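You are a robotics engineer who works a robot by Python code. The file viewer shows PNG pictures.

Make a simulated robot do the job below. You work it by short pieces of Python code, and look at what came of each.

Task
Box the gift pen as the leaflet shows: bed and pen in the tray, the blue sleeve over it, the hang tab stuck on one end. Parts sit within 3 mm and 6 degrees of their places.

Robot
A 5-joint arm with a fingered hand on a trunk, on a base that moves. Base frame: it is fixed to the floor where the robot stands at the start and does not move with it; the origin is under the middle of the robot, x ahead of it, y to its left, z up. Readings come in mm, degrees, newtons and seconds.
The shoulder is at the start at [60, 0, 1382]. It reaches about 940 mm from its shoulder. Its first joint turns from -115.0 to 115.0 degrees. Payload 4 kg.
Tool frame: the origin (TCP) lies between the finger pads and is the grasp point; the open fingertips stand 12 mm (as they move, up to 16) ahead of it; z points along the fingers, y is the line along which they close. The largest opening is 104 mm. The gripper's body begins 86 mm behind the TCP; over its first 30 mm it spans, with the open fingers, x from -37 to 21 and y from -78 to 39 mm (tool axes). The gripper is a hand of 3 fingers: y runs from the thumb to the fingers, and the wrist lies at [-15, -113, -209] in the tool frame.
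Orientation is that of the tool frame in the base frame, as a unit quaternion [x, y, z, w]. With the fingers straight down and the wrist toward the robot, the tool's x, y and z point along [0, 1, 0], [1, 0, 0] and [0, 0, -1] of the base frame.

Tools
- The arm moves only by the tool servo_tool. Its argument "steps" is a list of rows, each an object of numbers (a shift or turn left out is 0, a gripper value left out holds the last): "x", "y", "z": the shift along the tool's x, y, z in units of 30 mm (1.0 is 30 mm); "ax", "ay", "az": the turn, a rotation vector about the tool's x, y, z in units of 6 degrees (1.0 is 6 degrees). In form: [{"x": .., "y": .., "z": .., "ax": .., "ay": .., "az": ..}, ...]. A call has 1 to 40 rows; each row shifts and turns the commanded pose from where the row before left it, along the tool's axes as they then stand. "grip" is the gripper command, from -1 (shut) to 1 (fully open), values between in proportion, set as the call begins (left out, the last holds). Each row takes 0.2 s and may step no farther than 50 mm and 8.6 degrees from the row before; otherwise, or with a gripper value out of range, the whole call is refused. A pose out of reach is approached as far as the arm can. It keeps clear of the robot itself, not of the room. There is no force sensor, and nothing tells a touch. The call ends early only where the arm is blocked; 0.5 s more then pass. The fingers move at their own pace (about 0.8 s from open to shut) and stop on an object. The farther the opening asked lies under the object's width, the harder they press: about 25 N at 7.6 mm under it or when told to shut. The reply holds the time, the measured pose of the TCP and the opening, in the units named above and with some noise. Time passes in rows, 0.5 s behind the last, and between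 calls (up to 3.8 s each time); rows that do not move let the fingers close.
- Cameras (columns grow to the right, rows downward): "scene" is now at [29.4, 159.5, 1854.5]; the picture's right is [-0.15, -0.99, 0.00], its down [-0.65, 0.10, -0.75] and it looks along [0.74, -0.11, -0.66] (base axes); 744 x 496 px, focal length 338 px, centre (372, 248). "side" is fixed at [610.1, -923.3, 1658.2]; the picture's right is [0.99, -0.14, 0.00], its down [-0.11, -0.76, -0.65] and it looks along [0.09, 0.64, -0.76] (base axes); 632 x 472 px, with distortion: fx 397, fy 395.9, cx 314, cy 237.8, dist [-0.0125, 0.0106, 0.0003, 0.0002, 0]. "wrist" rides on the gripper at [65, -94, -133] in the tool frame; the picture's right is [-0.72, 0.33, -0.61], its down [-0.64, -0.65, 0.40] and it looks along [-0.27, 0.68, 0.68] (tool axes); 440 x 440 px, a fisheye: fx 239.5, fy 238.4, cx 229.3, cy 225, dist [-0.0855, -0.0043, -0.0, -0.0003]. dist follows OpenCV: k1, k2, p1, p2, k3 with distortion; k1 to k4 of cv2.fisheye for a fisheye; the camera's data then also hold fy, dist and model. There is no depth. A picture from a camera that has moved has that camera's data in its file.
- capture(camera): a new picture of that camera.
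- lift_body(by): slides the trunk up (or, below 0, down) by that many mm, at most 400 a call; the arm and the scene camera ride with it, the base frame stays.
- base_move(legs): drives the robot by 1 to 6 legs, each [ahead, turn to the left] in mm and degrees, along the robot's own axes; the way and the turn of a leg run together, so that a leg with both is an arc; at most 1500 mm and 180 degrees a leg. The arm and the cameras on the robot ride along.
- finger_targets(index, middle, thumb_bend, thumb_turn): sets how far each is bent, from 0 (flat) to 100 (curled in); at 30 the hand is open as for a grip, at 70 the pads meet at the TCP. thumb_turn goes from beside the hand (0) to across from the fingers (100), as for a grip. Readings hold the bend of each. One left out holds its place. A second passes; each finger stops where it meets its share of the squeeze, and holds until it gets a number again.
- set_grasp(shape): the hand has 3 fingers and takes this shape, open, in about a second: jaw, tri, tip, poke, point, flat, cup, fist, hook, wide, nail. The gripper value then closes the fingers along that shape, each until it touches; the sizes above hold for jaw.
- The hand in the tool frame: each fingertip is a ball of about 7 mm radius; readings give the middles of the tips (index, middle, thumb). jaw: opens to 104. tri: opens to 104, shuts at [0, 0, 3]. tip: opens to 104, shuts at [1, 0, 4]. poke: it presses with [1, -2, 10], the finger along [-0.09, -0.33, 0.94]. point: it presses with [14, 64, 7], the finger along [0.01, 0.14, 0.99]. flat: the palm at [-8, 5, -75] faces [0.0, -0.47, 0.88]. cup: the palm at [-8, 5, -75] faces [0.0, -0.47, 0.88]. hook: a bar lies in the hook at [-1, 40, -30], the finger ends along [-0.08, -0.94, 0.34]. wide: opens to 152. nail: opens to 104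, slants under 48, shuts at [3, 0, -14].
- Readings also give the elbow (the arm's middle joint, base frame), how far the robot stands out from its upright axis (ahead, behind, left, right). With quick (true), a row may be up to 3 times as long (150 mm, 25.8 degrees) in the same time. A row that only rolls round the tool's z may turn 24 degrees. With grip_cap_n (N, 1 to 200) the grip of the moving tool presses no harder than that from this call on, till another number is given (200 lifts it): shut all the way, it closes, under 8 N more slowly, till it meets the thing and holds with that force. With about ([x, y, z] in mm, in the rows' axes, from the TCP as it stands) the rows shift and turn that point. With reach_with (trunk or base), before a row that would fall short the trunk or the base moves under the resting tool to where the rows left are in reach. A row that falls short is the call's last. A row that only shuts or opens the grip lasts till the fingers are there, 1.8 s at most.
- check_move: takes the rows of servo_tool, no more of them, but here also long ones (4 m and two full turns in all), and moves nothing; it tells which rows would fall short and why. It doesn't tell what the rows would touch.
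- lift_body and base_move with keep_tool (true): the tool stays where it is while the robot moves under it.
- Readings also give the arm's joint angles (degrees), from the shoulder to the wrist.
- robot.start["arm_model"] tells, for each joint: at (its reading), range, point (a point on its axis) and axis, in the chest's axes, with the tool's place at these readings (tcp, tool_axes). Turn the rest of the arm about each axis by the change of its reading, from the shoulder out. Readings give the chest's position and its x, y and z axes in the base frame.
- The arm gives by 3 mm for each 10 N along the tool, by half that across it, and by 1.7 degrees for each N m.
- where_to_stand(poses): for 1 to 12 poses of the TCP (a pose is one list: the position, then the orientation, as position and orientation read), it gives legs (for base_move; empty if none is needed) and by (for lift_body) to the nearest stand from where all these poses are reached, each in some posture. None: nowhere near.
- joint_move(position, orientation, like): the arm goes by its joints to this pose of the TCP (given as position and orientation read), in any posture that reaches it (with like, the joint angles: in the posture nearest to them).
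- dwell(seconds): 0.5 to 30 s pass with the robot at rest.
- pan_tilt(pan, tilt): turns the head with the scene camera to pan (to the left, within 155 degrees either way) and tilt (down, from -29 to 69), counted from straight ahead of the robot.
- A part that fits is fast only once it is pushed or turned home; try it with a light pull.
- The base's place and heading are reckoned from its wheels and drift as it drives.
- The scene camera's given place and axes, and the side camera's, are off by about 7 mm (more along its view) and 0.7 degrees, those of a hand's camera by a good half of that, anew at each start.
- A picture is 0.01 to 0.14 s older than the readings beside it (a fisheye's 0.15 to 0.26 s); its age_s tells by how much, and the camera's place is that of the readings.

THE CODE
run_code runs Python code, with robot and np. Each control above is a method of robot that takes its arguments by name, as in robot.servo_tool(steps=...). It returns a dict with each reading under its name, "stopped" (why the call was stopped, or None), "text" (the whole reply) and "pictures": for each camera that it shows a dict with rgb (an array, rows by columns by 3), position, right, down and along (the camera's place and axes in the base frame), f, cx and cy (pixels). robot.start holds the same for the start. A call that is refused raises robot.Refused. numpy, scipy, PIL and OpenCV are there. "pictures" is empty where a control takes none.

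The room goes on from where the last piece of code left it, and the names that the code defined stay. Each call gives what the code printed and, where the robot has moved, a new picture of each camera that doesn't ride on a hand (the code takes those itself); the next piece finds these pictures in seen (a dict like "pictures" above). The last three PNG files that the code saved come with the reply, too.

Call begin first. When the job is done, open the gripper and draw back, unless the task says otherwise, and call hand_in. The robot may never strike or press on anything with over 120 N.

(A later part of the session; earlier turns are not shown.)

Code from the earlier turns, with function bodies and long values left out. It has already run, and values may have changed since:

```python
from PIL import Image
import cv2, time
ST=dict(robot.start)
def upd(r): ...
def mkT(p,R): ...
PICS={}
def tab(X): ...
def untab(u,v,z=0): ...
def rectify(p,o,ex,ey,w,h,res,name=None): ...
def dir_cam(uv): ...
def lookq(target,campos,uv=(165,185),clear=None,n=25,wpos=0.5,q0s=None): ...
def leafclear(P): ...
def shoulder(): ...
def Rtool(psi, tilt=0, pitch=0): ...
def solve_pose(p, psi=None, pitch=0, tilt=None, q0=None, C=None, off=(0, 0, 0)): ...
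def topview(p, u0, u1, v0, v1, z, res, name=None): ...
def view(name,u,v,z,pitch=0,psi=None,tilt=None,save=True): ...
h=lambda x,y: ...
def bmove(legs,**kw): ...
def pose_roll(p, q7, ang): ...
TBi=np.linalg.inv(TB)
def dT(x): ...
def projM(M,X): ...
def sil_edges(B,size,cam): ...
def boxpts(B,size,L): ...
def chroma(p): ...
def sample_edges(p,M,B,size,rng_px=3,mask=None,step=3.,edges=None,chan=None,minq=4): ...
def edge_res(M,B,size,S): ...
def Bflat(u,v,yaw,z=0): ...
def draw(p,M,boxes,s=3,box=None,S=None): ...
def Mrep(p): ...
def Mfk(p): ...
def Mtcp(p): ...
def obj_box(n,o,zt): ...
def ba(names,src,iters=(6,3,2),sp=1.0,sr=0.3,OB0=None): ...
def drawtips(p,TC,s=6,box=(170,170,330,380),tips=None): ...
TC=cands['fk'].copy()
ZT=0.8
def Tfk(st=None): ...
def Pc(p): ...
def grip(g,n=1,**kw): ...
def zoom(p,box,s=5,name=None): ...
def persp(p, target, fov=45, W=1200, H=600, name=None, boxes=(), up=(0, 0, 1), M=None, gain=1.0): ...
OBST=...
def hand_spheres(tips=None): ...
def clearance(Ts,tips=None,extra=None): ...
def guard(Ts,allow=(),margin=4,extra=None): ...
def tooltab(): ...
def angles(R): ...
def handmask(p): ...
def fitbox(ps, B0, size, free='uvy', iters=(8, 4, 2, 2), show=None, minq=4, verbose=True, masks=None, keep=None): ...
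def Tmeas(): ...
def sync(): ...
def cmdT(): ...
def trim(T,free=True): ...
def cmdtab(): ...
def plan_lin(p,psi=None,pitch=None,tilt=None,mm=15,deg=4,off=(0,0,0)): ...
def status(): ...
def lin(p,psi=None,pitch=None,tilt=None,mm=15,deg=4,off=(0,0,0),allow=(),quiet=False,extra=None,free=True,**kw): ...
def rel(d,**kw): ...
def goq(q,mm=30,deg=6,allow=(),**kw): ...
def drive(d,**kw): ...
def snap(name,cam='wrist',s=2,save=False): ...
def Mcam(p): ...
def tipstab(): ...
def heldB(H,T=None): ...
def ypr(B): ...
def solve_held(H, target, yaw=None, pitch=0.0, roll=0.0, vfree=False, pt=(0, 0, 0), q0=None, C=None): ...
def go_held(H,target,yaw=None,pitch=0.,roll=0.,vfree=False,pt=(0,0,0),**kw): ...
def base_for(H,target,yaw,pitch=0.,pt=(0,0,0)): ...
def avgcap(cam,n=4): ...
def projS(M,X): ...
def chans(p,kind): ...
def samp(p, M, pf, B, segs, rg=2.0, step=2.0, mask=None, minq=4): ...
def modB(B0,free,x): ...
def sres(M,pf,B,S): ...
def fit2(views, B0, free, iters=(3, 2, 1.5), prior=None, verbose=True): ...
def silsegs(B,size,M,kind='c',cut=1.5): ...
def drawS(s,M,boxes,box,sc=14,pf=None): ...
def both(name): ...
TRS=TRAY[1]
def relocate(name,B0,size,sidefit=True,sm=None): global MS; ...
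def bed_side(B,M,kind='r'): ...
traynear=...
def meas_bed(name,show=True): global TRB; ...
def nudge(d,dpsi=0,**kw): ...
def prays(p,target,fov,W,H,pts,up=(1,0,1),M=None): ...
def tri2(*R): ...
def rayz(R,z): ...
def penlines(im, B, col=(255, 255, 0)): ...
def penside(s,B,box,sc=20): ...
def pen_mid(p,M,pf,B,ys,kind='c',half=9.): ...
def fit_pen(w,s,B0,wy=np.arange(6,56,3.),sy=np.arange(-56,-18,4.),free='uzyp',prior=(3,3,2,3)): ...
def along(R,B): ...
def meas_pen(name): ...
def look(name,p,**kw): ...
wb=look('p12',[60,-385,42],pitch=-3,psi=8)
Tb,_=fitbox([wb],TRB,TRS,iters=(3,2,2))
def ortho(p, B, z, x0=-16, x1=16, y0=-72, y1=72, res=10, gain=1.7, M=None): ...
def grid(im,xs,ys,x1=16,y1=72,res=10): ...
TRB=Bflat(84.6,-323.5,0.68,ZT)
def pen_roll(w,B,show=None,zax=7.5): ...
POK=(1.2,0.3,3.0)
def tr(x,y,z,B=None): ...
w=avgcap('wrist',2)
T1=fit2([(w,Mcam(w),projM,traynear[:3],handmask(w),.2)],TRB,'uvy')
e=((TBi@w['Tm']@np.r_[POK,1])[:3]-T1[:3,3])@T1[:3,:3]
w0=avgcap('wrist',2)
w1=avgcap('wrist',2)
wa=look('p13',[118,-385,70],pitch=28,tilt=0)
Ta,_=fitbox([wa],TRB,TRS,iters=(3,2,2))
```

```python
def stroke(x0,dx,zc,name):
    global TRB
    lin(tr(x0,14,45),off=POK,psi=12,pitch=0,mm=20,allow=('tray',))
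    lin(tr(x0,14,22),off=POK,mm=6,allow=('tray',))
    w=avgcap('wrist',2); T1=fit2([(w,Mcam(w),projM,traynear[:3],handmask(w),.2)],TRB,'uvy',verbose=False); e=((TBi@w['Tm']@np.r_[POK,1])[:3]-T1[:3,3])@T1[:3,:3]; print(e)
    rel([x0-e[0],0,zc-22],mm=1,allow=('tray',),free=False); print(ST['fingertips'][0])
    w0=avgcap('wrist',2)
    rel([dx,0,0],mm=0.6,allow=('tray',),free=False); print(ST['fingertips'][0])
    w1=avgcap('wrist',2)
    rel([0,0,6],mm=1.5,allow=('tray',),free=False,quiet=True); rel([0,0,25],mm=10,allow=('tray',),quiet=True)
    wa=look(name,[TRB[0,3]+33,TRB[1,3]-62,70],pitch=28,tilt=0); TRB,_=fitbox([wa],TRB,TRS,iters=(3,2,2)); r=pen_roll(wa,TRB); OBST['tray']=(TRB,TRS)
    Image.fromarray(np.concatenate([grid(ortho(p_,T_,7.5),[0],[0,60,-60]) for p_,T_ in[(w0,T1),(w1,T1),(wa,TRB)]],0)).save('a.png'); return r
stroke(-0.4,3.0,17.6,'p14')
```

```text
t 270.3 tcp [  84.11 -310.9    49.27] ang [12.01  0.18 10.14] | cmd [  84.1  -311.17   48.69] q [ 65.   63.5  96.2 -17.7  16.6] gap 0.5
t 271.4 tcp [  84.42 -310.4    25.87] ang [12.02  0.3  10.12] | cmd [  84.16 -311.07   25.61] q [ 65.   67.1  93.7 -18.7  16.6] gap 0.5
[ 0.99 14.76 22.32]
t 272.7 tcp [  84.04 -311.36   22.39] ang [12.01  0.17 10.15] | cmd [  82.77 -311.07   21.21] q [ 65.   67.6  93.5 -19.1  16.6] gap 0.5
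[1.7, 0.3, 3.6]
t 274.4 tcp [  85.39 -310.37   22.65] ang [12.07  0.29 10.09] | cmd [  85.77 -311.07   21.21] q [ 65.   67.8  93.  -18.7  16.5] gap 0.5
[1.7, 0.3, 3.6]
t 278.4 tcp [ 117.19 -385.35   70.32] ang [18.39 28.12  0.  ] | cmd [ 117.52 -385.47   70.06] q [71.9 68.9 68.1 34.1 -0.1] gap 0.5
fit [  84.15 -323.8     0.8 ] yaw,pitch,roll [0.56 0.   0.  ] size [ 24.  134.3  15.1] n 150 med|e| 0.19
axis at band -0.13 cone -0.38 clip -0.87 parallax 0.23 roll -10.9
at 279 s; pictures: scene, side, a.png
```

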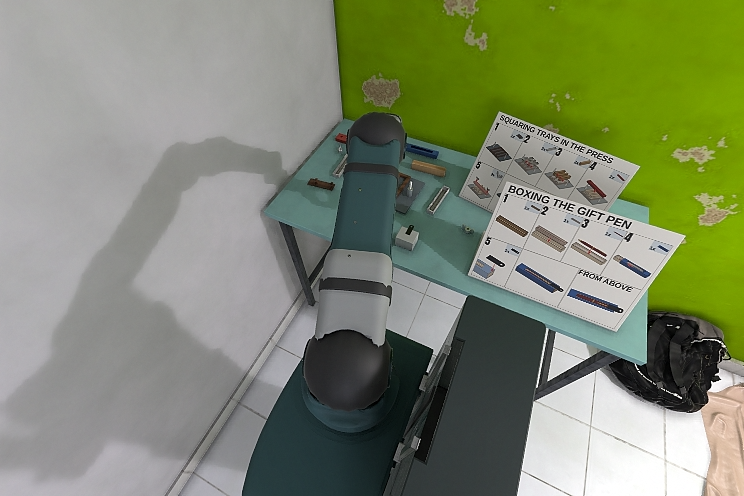

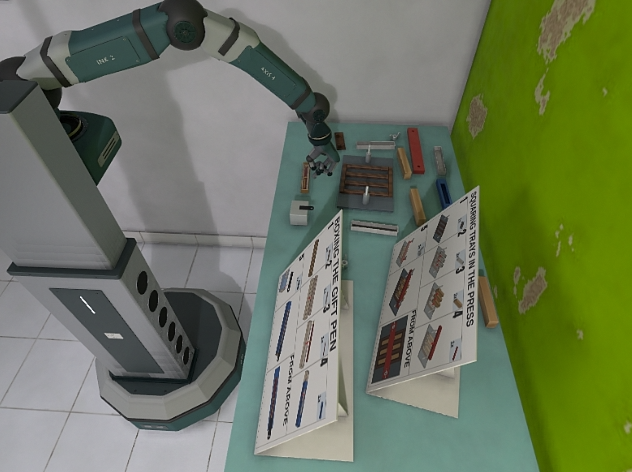

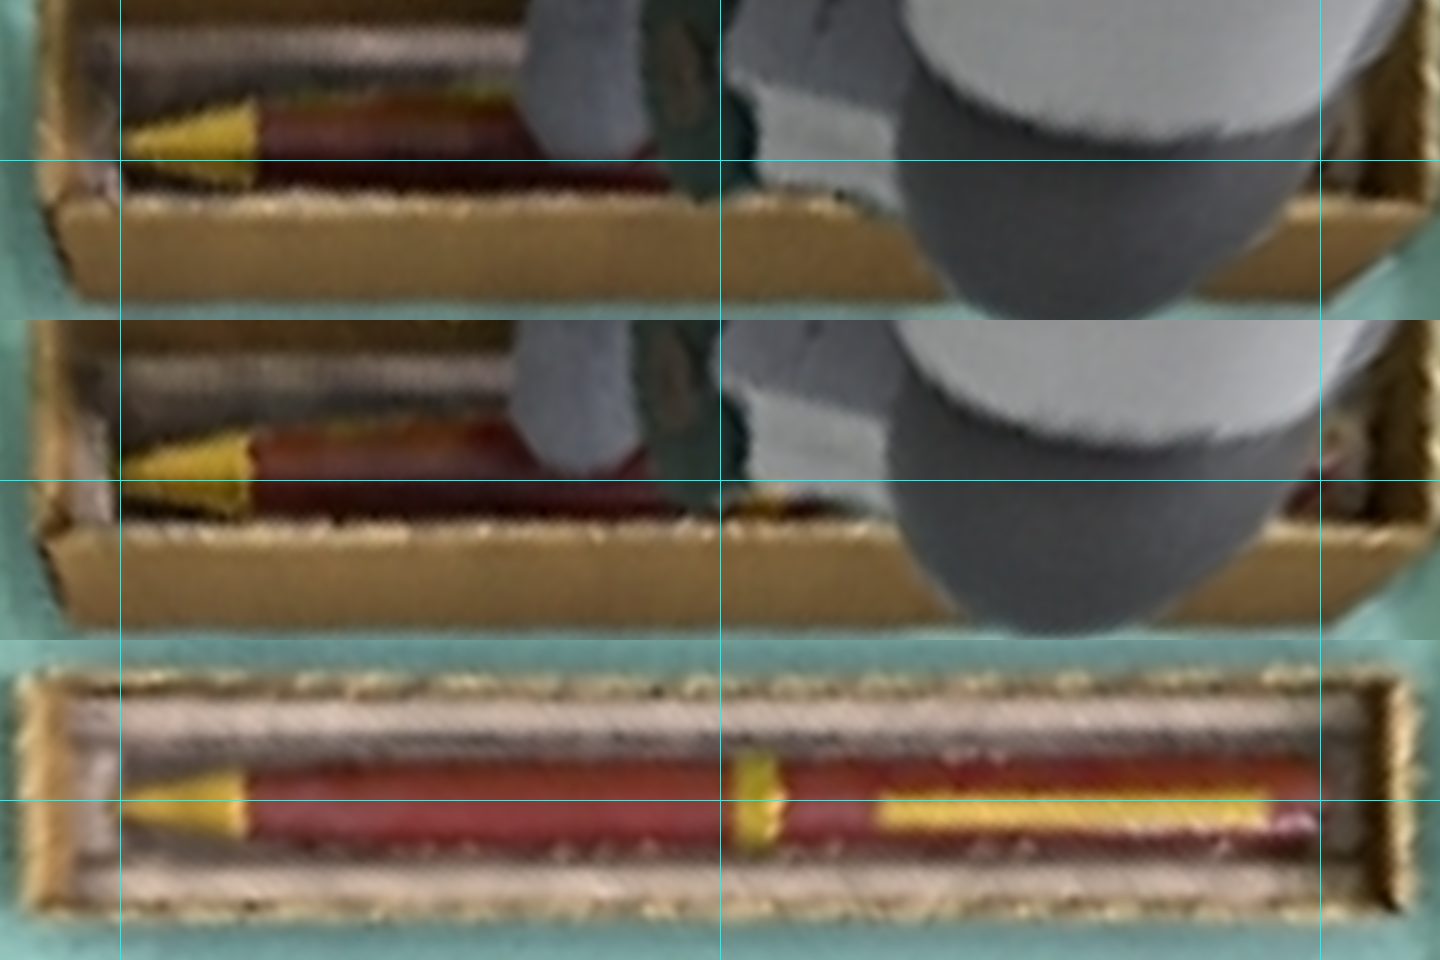

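```python
stroke(-1.5,5.5,18.0,'p15')
```

```text
t 280.9 tcp [  82.34 -311.6    48.79] ang [11.85 -0.04 10.31] | cmd [  82.53 -311.57   48.59] q [ 65.   63.6  96.6 -18.5  16.8] gap 0.5
t 282.2 tcp [  82.24 -311.44   24.64] ang [11.9   0.01 10.26] | cmd [  82.5  -311.53   25.36] q [ 65.   67.2  94.3 -19.7  16.7] gap 0.5
[-2.25 12.9  21.1 ]
t 283.9 tcp [  83.38 -311.04   21.69] ang [11.85  0.02 10.3 ] | cmd [  83.25 -311.53   21.36] q [ 65.   67.8  93.6 -19.6  16.8] gap 0.5
[1.3, 0.2, 2.7]
t 287.1 tcp [  88.95 -310.87   21.13] ang [11.85 -0.12 10.18] | cmd [  88.75 -311.53   21.36] q [ 65.2  68.1  92.5 -18.9  16.6] gap 0.5
[1.3, 0.2, 2.7]
t 291.5 tcp [ 116.34 -385.22   70.94] ang [18.39 27.92 -0.01] | cmd [ 116.98 -385.69   70.19] q [71.8 68.6 68.7 33.6  0. ] gap 0.5
fit [  84.27 -323.6     0.8 ] yaw,pitch,roll [0.43 0.   0.  ] size [ 24.  134.3  15.1] n 150 med|e| 0.18
axis at band 0.46 cone 0.28 clip 2.09 parallax 0.26 roll 12.7
at 292 s; pictures: scene, side, a.png
```

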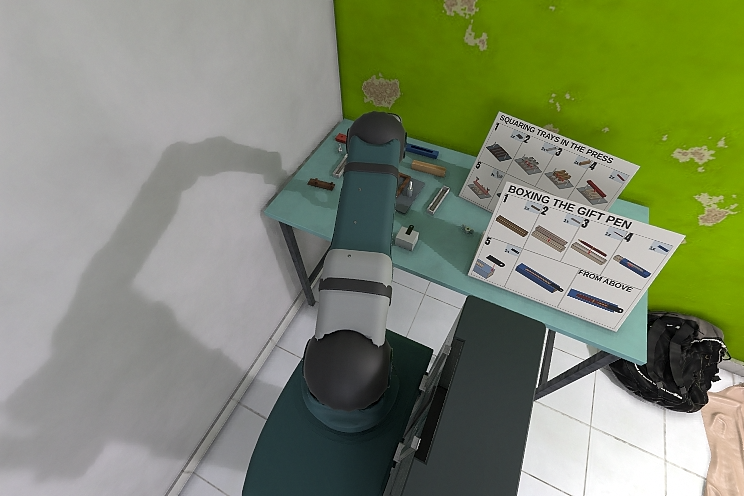

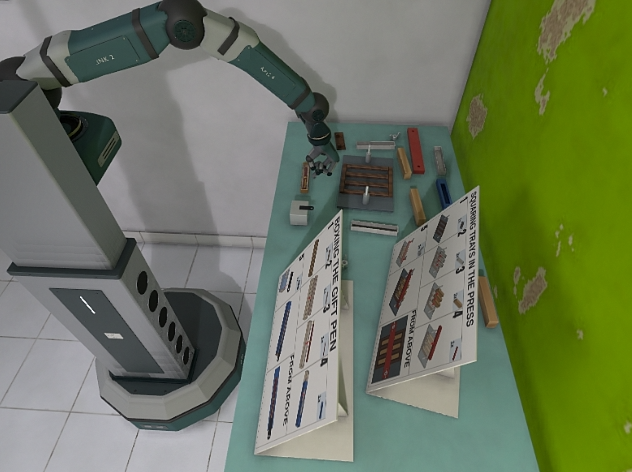

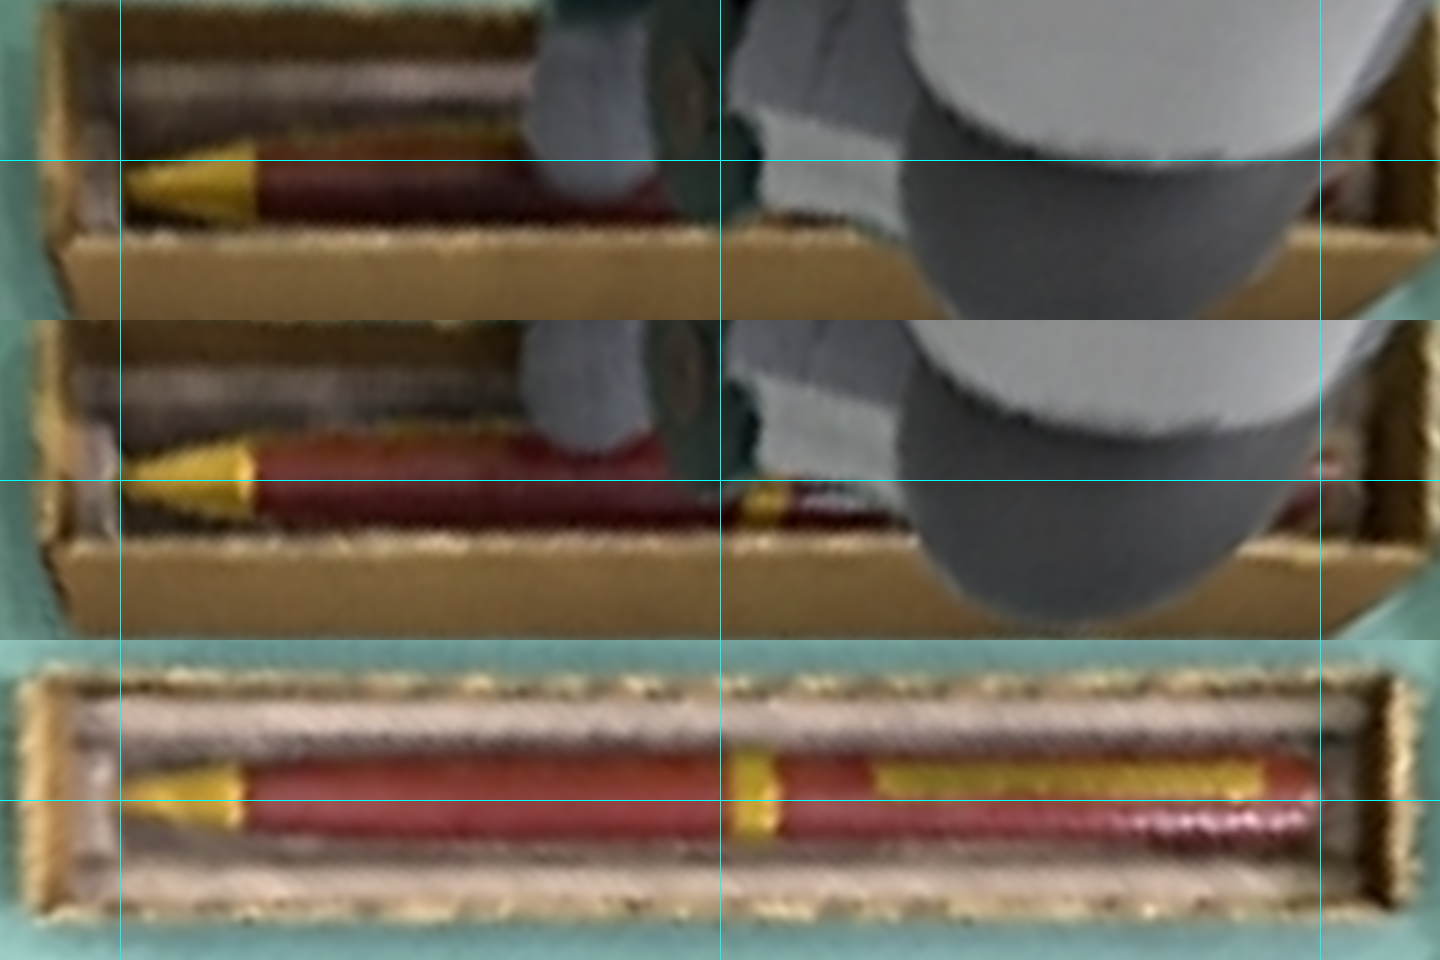

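```python
stroke(1.5,-3.2,18.0,'p16')
```

```text
t 294.1 tcp [  85.25 -311.01   48.05] ang [11.81 -0.02 10.23] | cmd [  85.64 -311.26   48.44] q [ 65.1  63.8  96.  -18.   16.7] gap 0.5
t 295.1 tcp [  85.19 -310.46   25.55] ang [11.93  0.08 10.19] | cmd [  85.62 -311.15   25.54] q [ 65.   67.3  93.6 -19.   16.7] gap 0.5
[ 3.24 14.85 22.01]
t 296.4 tcp [  84.92 -310.4    21.8 ] ang [11.96  0.   10.21] | cmd [  83.88 -311.15   21.54] q [ 65.   67.8  93.4 -19.4  16.7] gap 0.5
[1.3, 0.2, 2.7]
t 298.0 tcp [  80.49 -310.05   21.31] ang [11.99  0.03 10.29] | cmd [  80.68 -311.15   21.54] q [ 64.8  67.6  94.1 -19.9  16.9] gap 0.5
[3.2, -1.8, 2.4]
t 302.4 tcp [ 117.94 -384.78   71.1 ] ang [18.31 28.12  0.06] | cmd [ 117.41 -385.44   70.22] q [71.9 68.9 68.1 34.1  0. ] gap 0.5
fit [  81.27 -323.32    0.8 ] yaw,pitch,roll [1.13 0.   0.  ] size [ 24.  134.3  15.1] n 150 med|e| 0.2
axis at band 0.06 cone -0.02 clip 1.57 parallax 0.13 roll 13.3
at 303 s; pictures: scene, side, a.png
```

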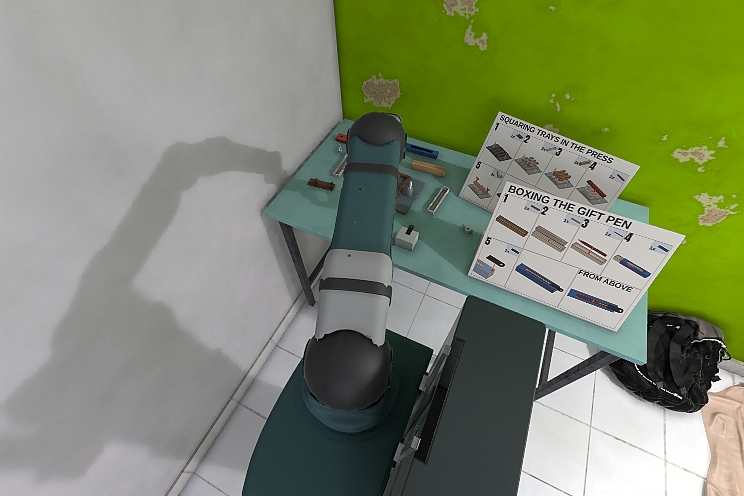

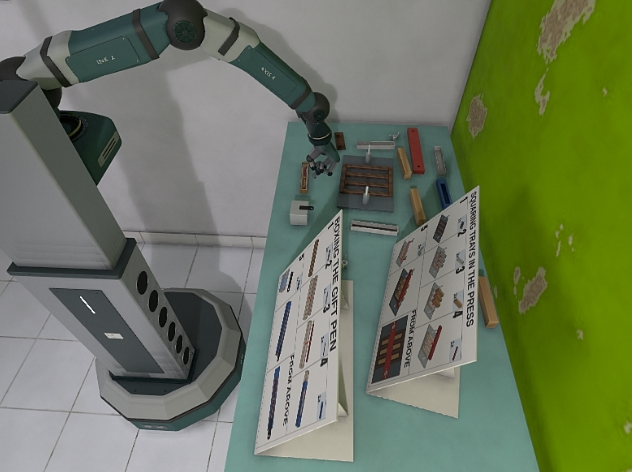

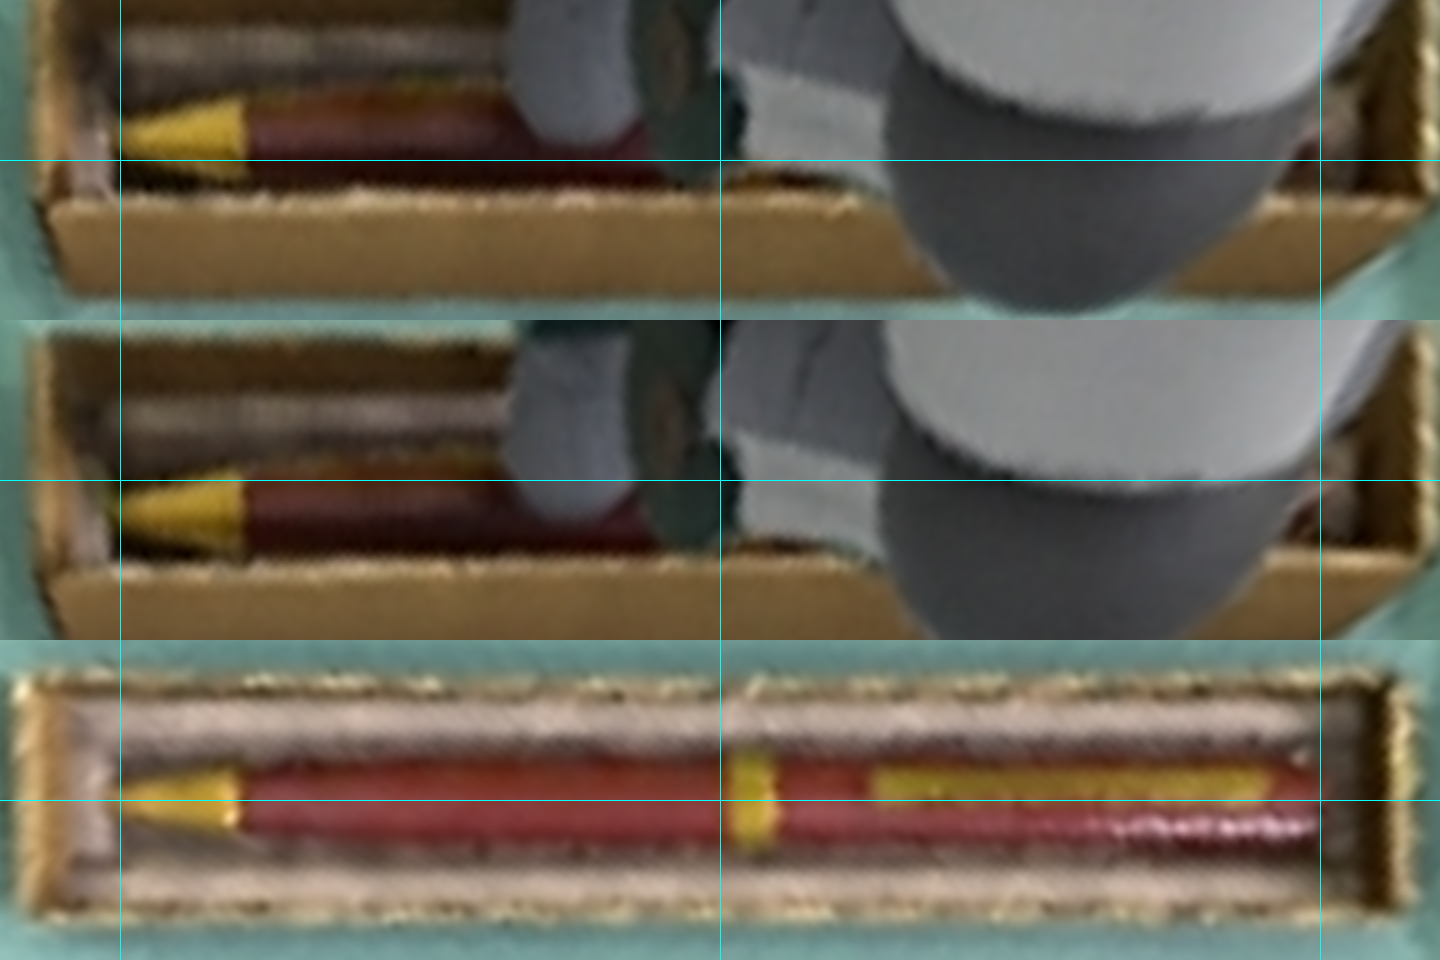

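```python
stroke(-0.8,-2.8,18.2,'p17')
```

```text
t 304.9 tcp [  80.73 -310.09   48.57] ang [12.12  0.12 10.24] | cmd [  80.35 -310.88   48.54] q [ 64.8  63.4  97.  -18.5  16.7] gap 0.5
t 306.1 tcp [  79.8  -310.24   24.71] ang [12.12  0.13 10.19] | cmd [  80.17 -310.91   25.37] q [ 64.8  66.9  94.7 -19.7  16.7] gap 0.5
[-0.31 13.86 21.17]
t 307.2 tcp [  79.25 -311.34   22.96] ang [12.15  0.03 10.24] | cmd [  79.67 -310.91   21.57] q [ 64.8  67.3  94.5 -20.   16.7] gap 0.5
[1.5, -0.4, 2.9]
t 308.8 tcp [  77.81 -311.66   22.11] ang [12.12  0.19 10.18] | cmd [  76.87 -310.91   21.57] q [ 64.8  67.2  94.9 -20.1  16.7] gap 0.5
[2.2, 2.5, 4.2]
t 313.3 tcp [ 114.4  -385.54   70.07] ang [18.5  27.9  -0.03] | cmd [ 114.3  -385.36   70.01] q [71.8 68.3 69.5 33.1 -0.1] gap 0.5
fit [  79.97 -324.11    0.8 ] yaw,pitch,roll [1.94 0.   0.  ] size [ 24.  134.3  15.1] n 150 med|e| 0.2
axis at band -0.01 cone -0.15 clip 1.49 parallax 0.21 roll 12.1
at 314 s; pictures: scene, side, a.png
```

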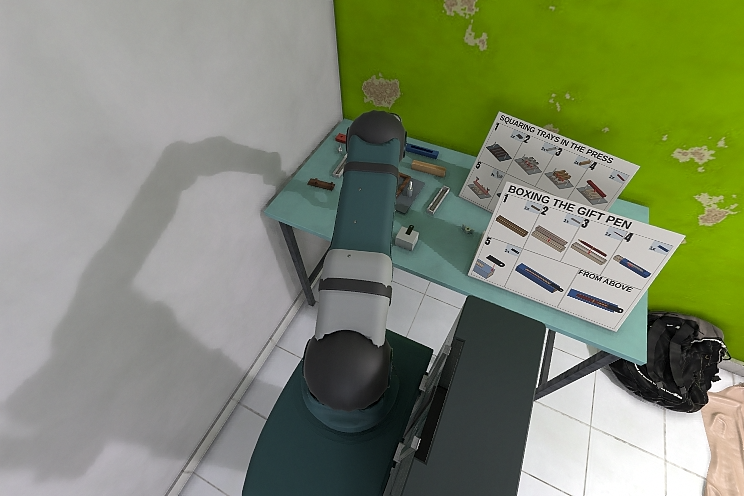

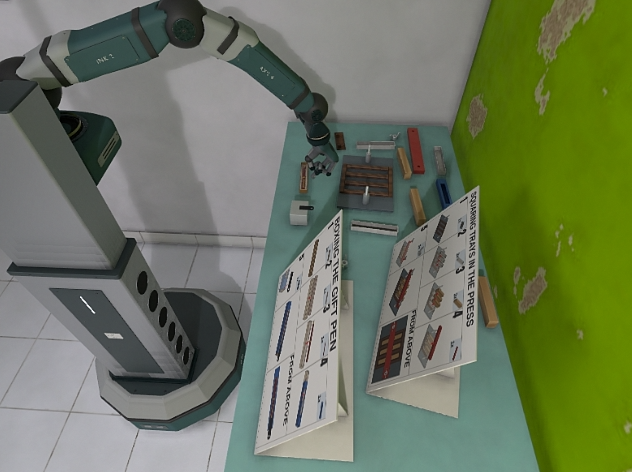

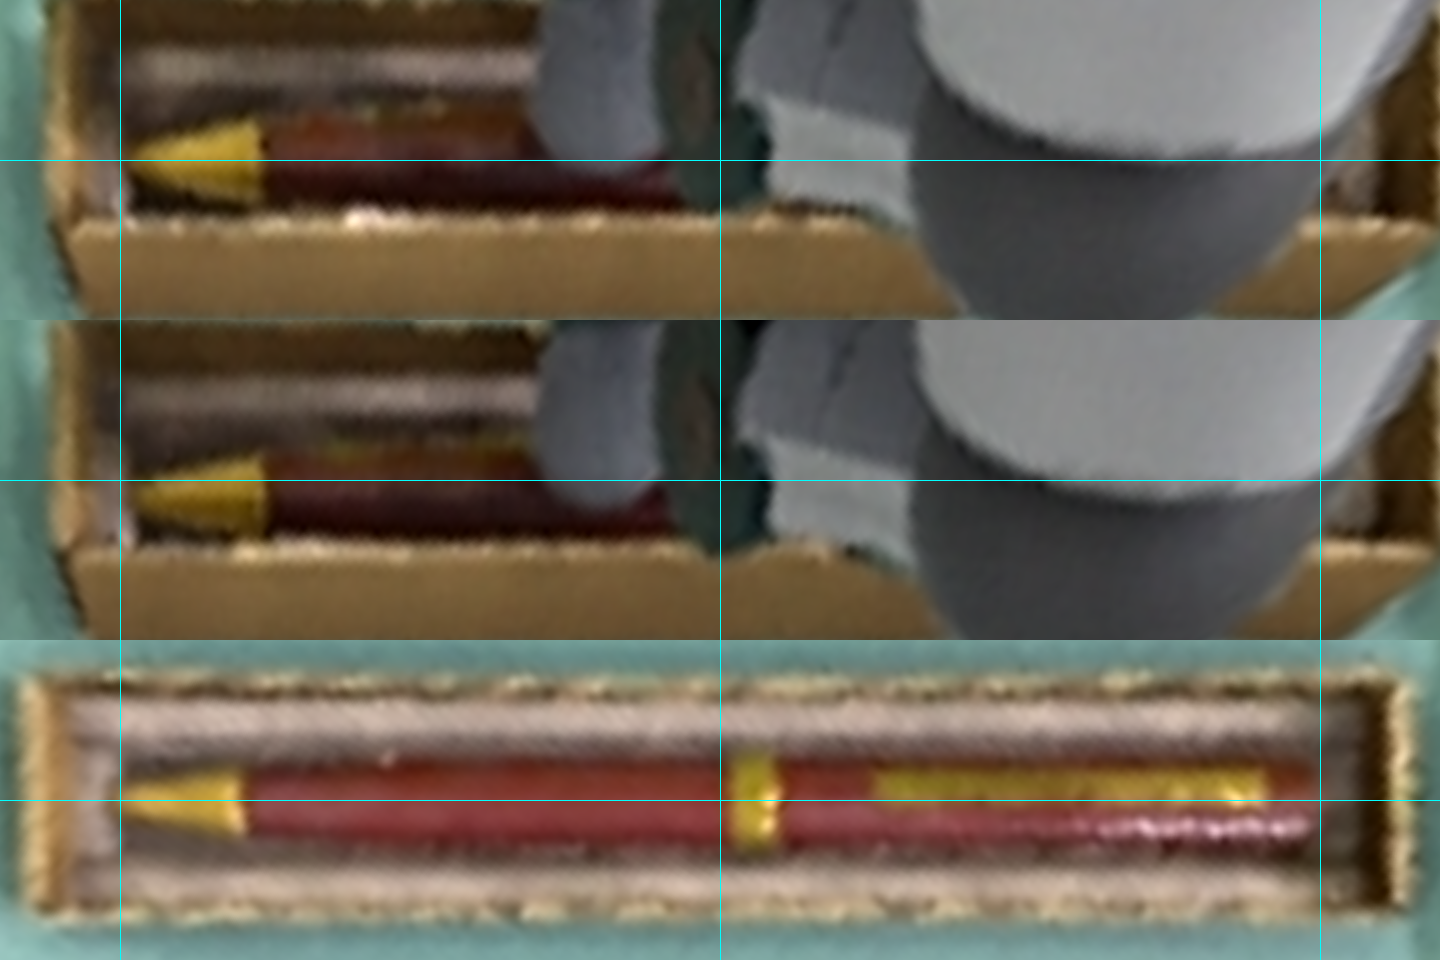

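```python
def stroke2(x0,z0,dx,dz,name,y=8):
    global TRB
    lin(tr(x0,y,45),off=POK,psi=12,pitch=0,mm=20,allow=('tray',),quiet=True)
    lin(tr(x0,y,22),off=POK,mm=6,allow=('tray',),quiet=True)
    lin(tr(x0,y,z0),off=POK,mm=1,allow=('tray',),free=False); print(ST['fingertips'][0])
    w0=avgcap('wrist',2); T1=fit2([(w0,Mcam(w0),projM,traynear[:3],handmask(w0),.2)],TRB,'uvy',verbose=False); print(((TBi@w0['Tm']@np.r_[POK,1])[:3]-T1[:3,3])@T1[:3,:3])
    rel([dx,0,dz],mm=0.5,allow=('tray',),free=False); print(ST['fingertips'][0])
    w1=avgcap('wrist',2); s1=avgcap('side',1); T2=fit2([(w1,Mcam(w1),projM,traynear[:3],handmask(w1),.2)],TRB,'uvy',verbose=False); print(((TBi@w1['Tm']@np.r_[POK,1])[:3]-T2[:3,3])@T2[:3,:3])
    rel([0,0,6],mm=1.5,allow=('tray',),free=False,quiet=True); rel([0,0,25],mm=10,allow=('tray',),quiet=True)
    wa=look(name,[TRB[0,3]+33,TRB[1,3]-62,70],pitch=28,tilt=0); TRB,_=fitbox([wa],TRB,TRS,iters=(3,2,2)); r=pen_roll(wa,TRB); OBST['tray']=(TRB,TRS)
    Image.fromarray(np.concatenate([grid(ortho(p_,T_,7.5),[0],[0,60,-60]) for p_,T_ in[(w0,T1),(w1,T2),(wa,TRB)]],0)).save('a.png'); return r
stroke2(-3.3,18.8,-1.2,-1.8,'p18')
```

```text
t 318.6 tcp [  76.34 -317.98   23.02] ang [12.09 -0.17  9.93] | cmd [  76.46 -317.95   22.35] q [ 65.3  66.9  95.9 -21.1  16.1] gap 0.5
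[2.5, 0.4, 2.9]
[-2.52  7.41 19.48]
t 320.3 tcp [  76.41 -317.87   22.77] ang [12.09 -0.21  9.91] | cmd [  75.26 -317.95   20.55] q [ 65.3  67.   95.8 -21.1  16.1] gap 0.5
[2.5, 0.4, 2.9]
[-2.45  7.91 19.22]
t 324.5 tcp [ 112.72 -385.3    68.56] ang [18.41 27.96  0.05] | cmd [ 112.92 -385.95   69.71] q [71.7 68.3 69.8 32.9  0.1] gap 0.5
fit [  79.22 -324.17    0.8 ] yaw,pitch,roll [1.84 0.   0.  ] size [ 24.  134.3  15.1] n 150 med|e| 0.2
axis at band -0.08 cone -0.11 clip 1.52 parallax 0.23 roll 13.4
at 325 s; pictures: scene, side, a.png
```

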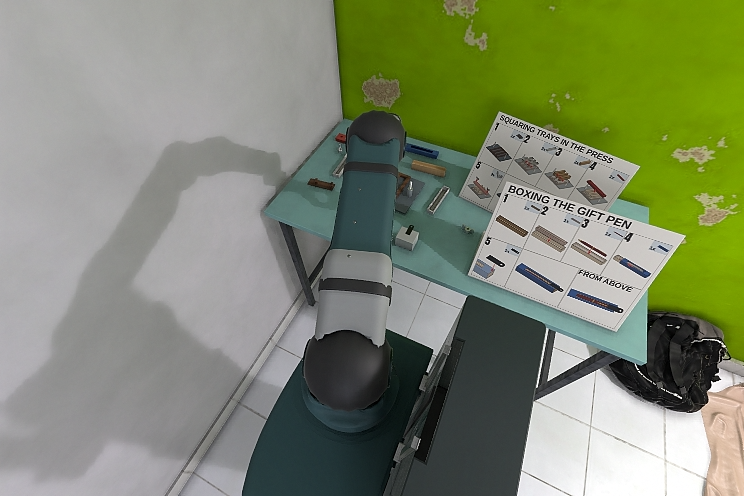

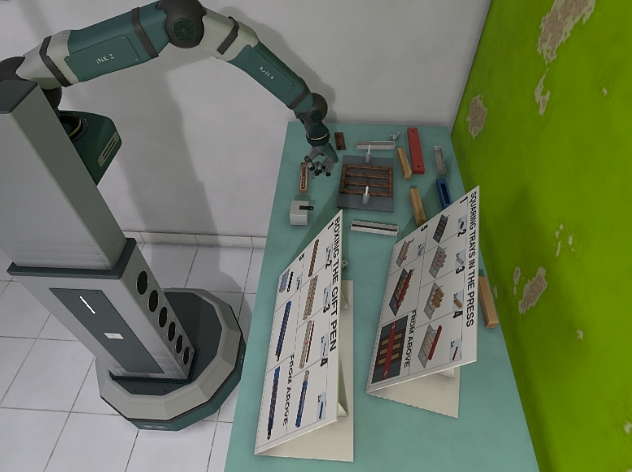

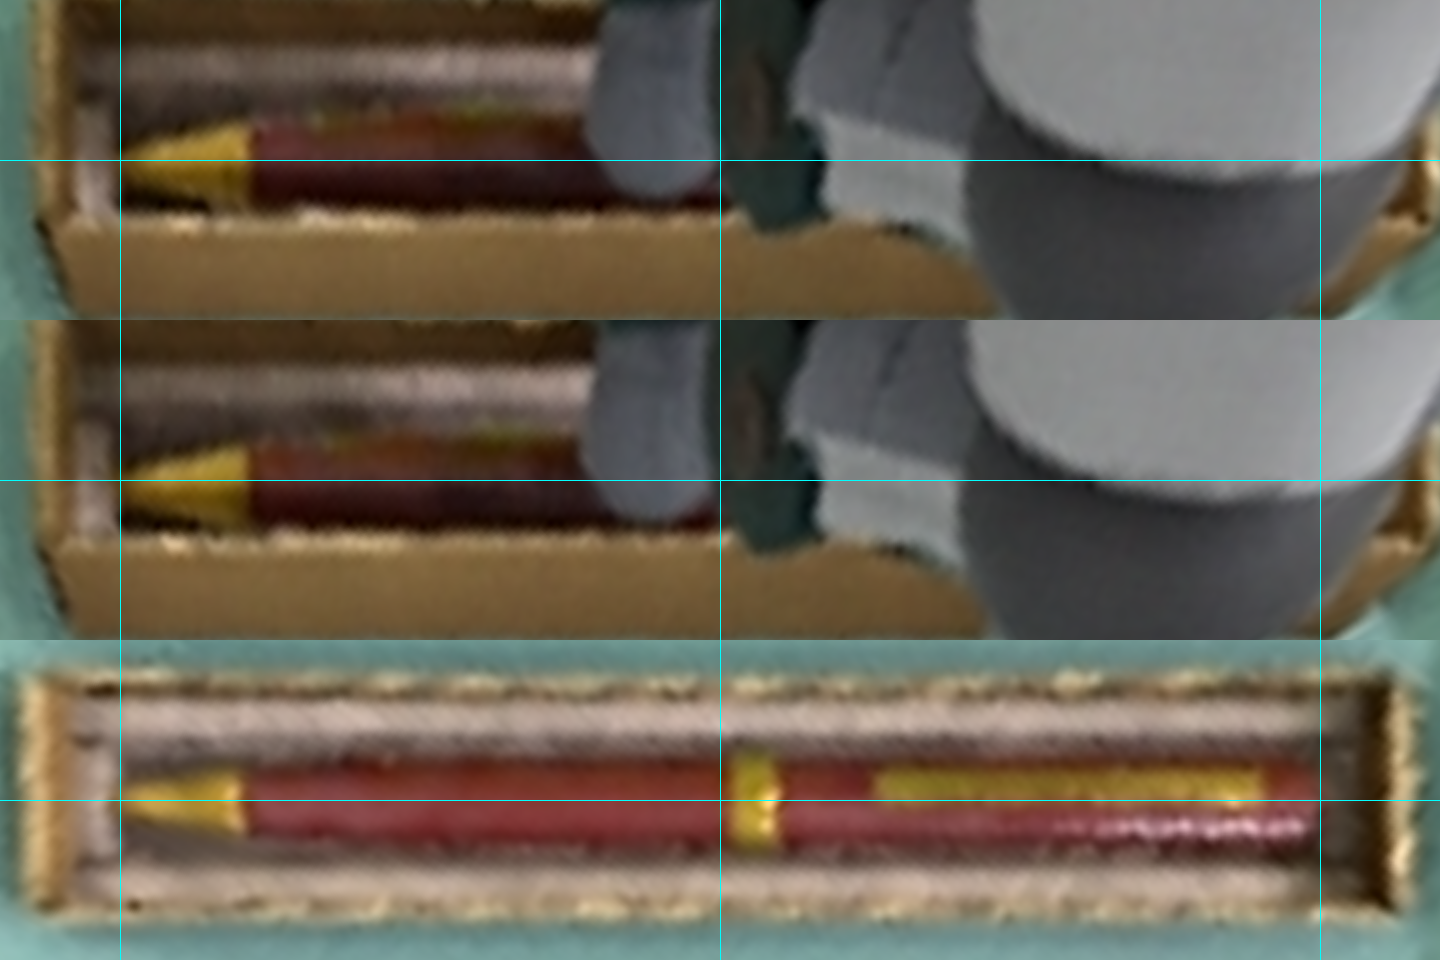

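```python
stroke2(-4.9,19.4,-1.0,-2.6,'p19')
```

```text
t 329.0 tcp [  74.64 -317.5    22.99] ang [12.03 -0.23 10.09] | cmd [  74.13 -318.06   22.95] q [ 65.2  66.7  96.5 -21.6  16.4] gap 0.5
[2.3, 0.8, 2.3]
[-4.57  7.69 19.44]
t 330.7 tcp [  73.02 -317.66   21.22] ang [12.1  -0.24 10.09] | cmd [  73.13 -318.06   20.35] q [ 65.1  67.   96.4 -21.8  16.4] gap 0.5
[1.7, -0.7, 3.2]
[-4.65  7.99 17.68]
t 335.4 tcp [ 110.94 -386.47   71.49] ang [18.42 28.2  -0.02] | cmd [ 111.96 -386.23   70.3 ] q [71.8 67.9 70.1 33.2  0. ] gap 0.5
fit [  76.2  -324.42    0.8 ] yaw,pitch,roll [3.4 0.  0. ] size [ 24.  134.3  15.1] n 150 med|e| 0.18
axis at band 0.89 cone 0.77 clip 2.59 parallax 0.18 roll 14.7
at 336 s; pictures: scene, side, a.png
```

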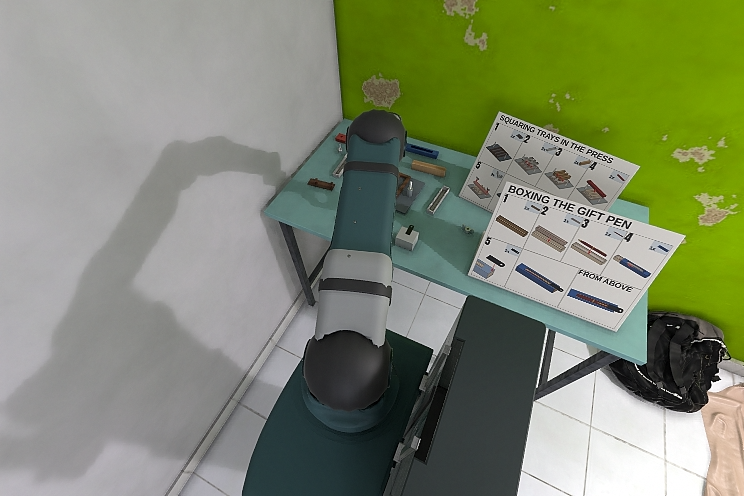

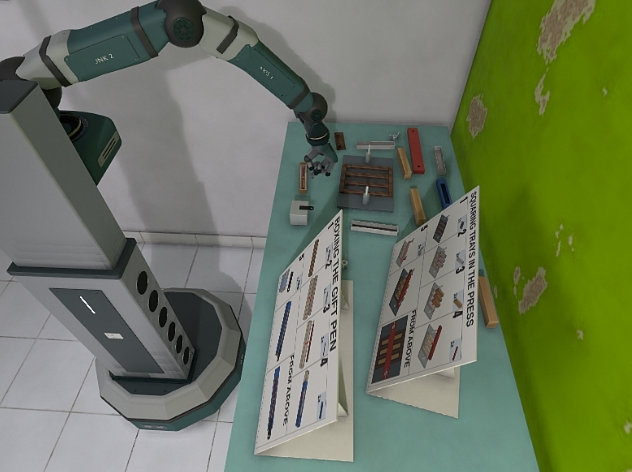

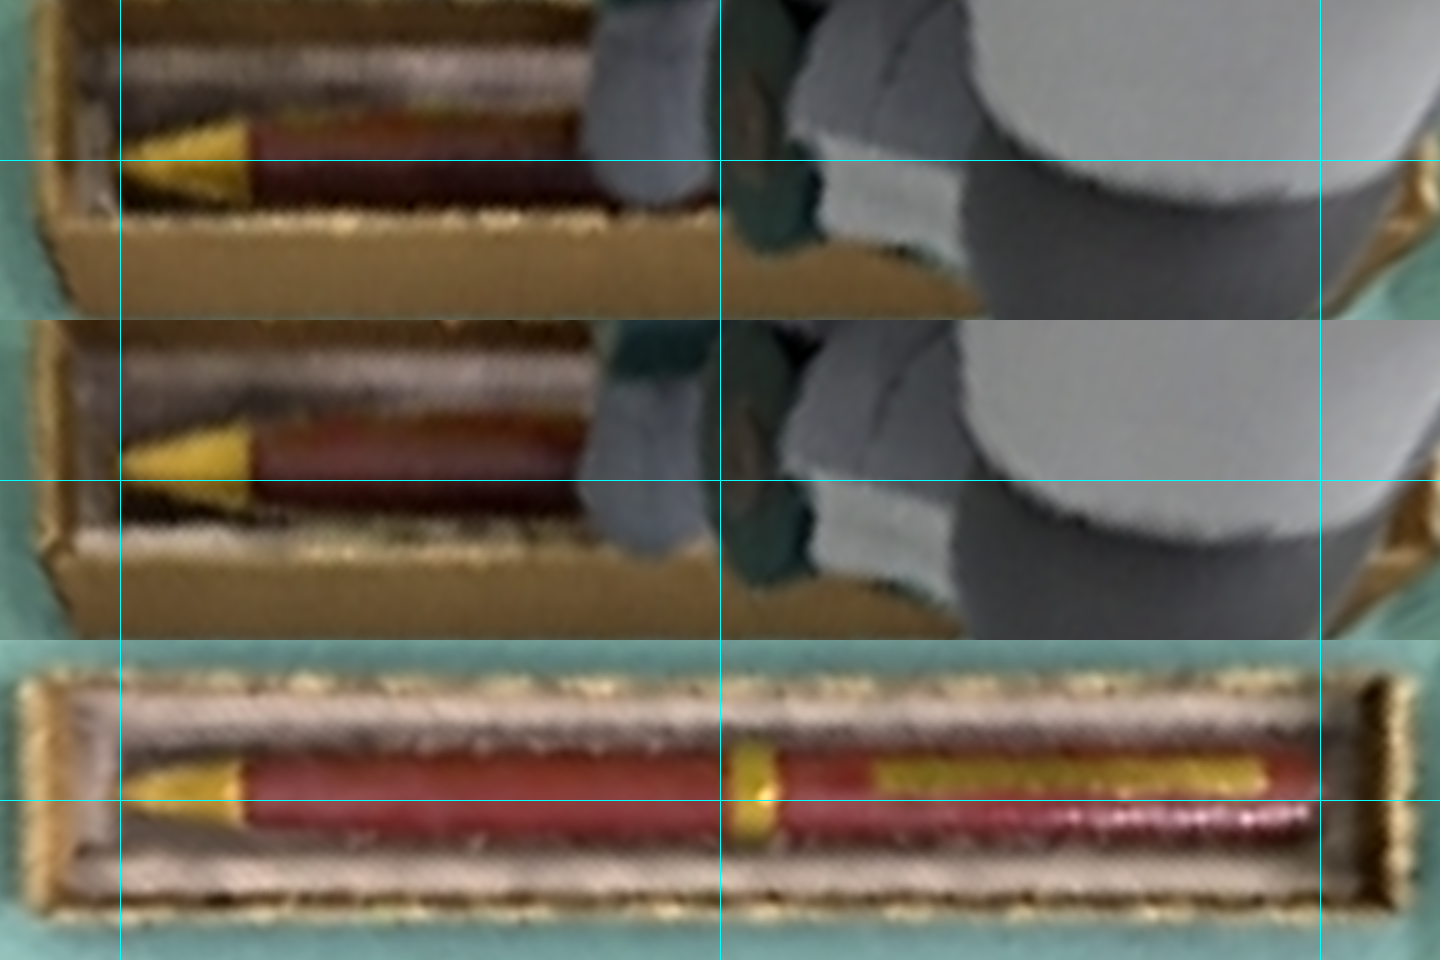

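```python
stroke2(-2.7,18.3,-4.0,-0.2,'p20',y=6)
```

```text
t 340.2 tcp [  72.66 -319.81   21.89] ang [11.99  0.15  9.91] | cmd [  73.21 -320.32   21.85] q [ 65.3  66.7  96.6 -21.2  16.2] gap 0.5
[2.3, 0.3, 2.2]
[-2.8   5.77 18.34]
t 342.5 tcp [  69.21 -320.44   21.71] ang [12.06  0.12  9.99] | cmd [  69.21 -320.32   21.65] q [ 65.2  66.5  97.4 -21.9  16.3] gap 0.5
[2.0, -1.4, 2.9]
[-3.9   6.09 18.16]
t 346.5 tcp [ 109.72 -387.13   70.46] ang [18.45 27.87 -0.01] | cmd [ 109.3  -386.56   70.09] q [71.8 67.6 71.  32.3 -0.1] gap 0.5
fit [  72.29 -325.08    0.8 ] yaw,pitch,roll [5.79 0.   0.  ] size [ 24.  134.3  15.1] n 150 med|e| 0.21
axis at band 1.08 cone 0.98 clip 2.66 parallax 0.15 roll 13.7
at 347 s; pictures: scene, side, a.png
```

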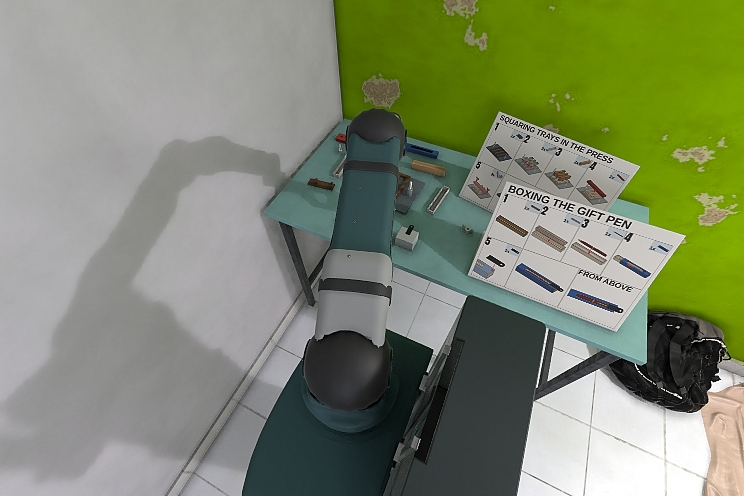

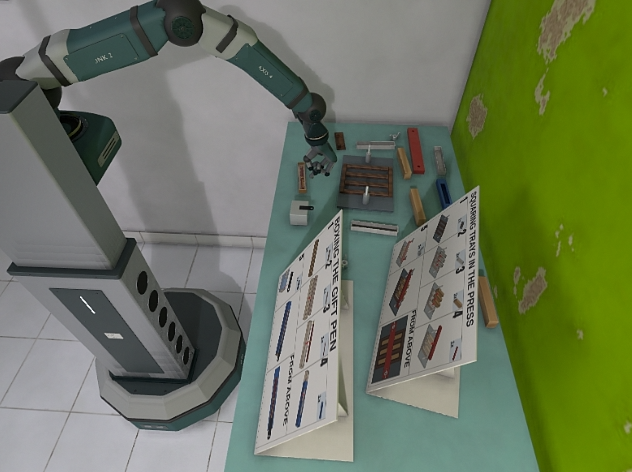

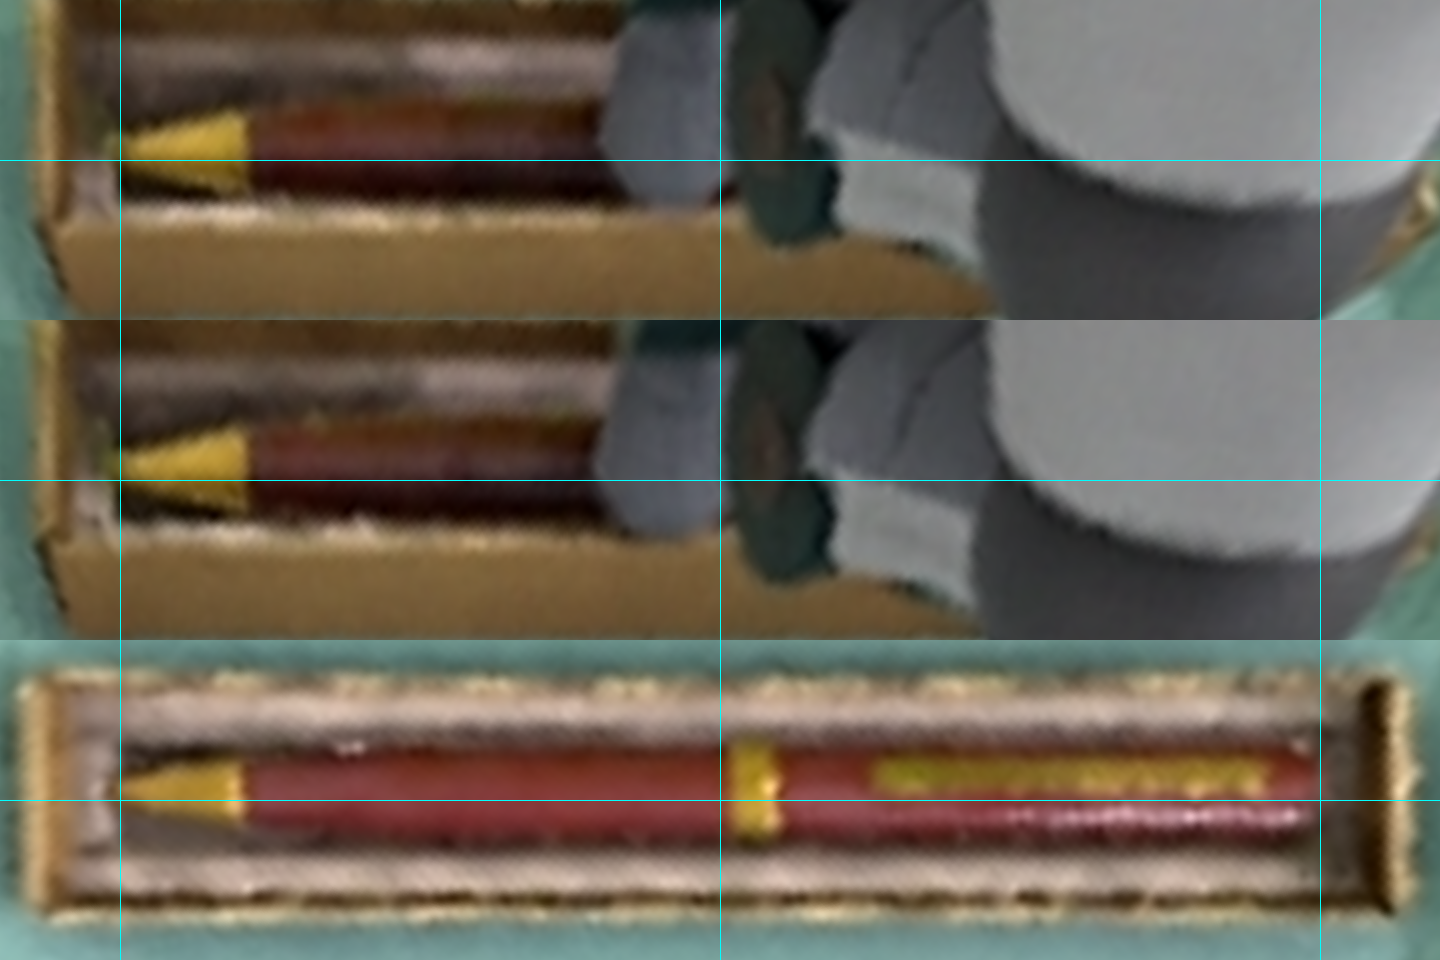

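```python
stroke2(1.8,19.6,-3.2,0.0,'p21',y=-24)
```

```text
t 350.7 tcp [  76.6  -349.4    23.51] ang [12.2  -0.04  7.72] | cmd [  76.54 -350.4    23.21] q [ 68.   65.8  98.5 -22.1  12.6] gap 0.5
[1.5, -0.4, 3.7]
[  2.03 -24.28  19.9 ]
t 352.6 tcp [  73.75 -349.55   24.18] ang [12.21 -0.04  7.76] | cmd [  73.34 -350.4    23.21] q [ 67.9  65.6  99.1 -22.5  12.7] gap 0.5
[2.8, 0.1, 3.0]
[ -0.97 -24.52  20.57]
t 356.8 tcp [ 105.57 -386.03   70.75] ang [18.49 27.99  0.02] | cmd [ 105.34 -386.87   70.15] q [71.6 67.1 72.  31.9  0.1] gap 0.5
fit [  72.21 -324.41    0.8 ] yaw,pitch,roll [5.76 0.   0.  ] size [ 24.  134.3  15.1] n 150 med|e| 0.19
axis at band 0.38 cone 0.38 clip -0.55 parallax 0.25 roll -11.6
at 357 s; pictures: scene, side, a.png
```

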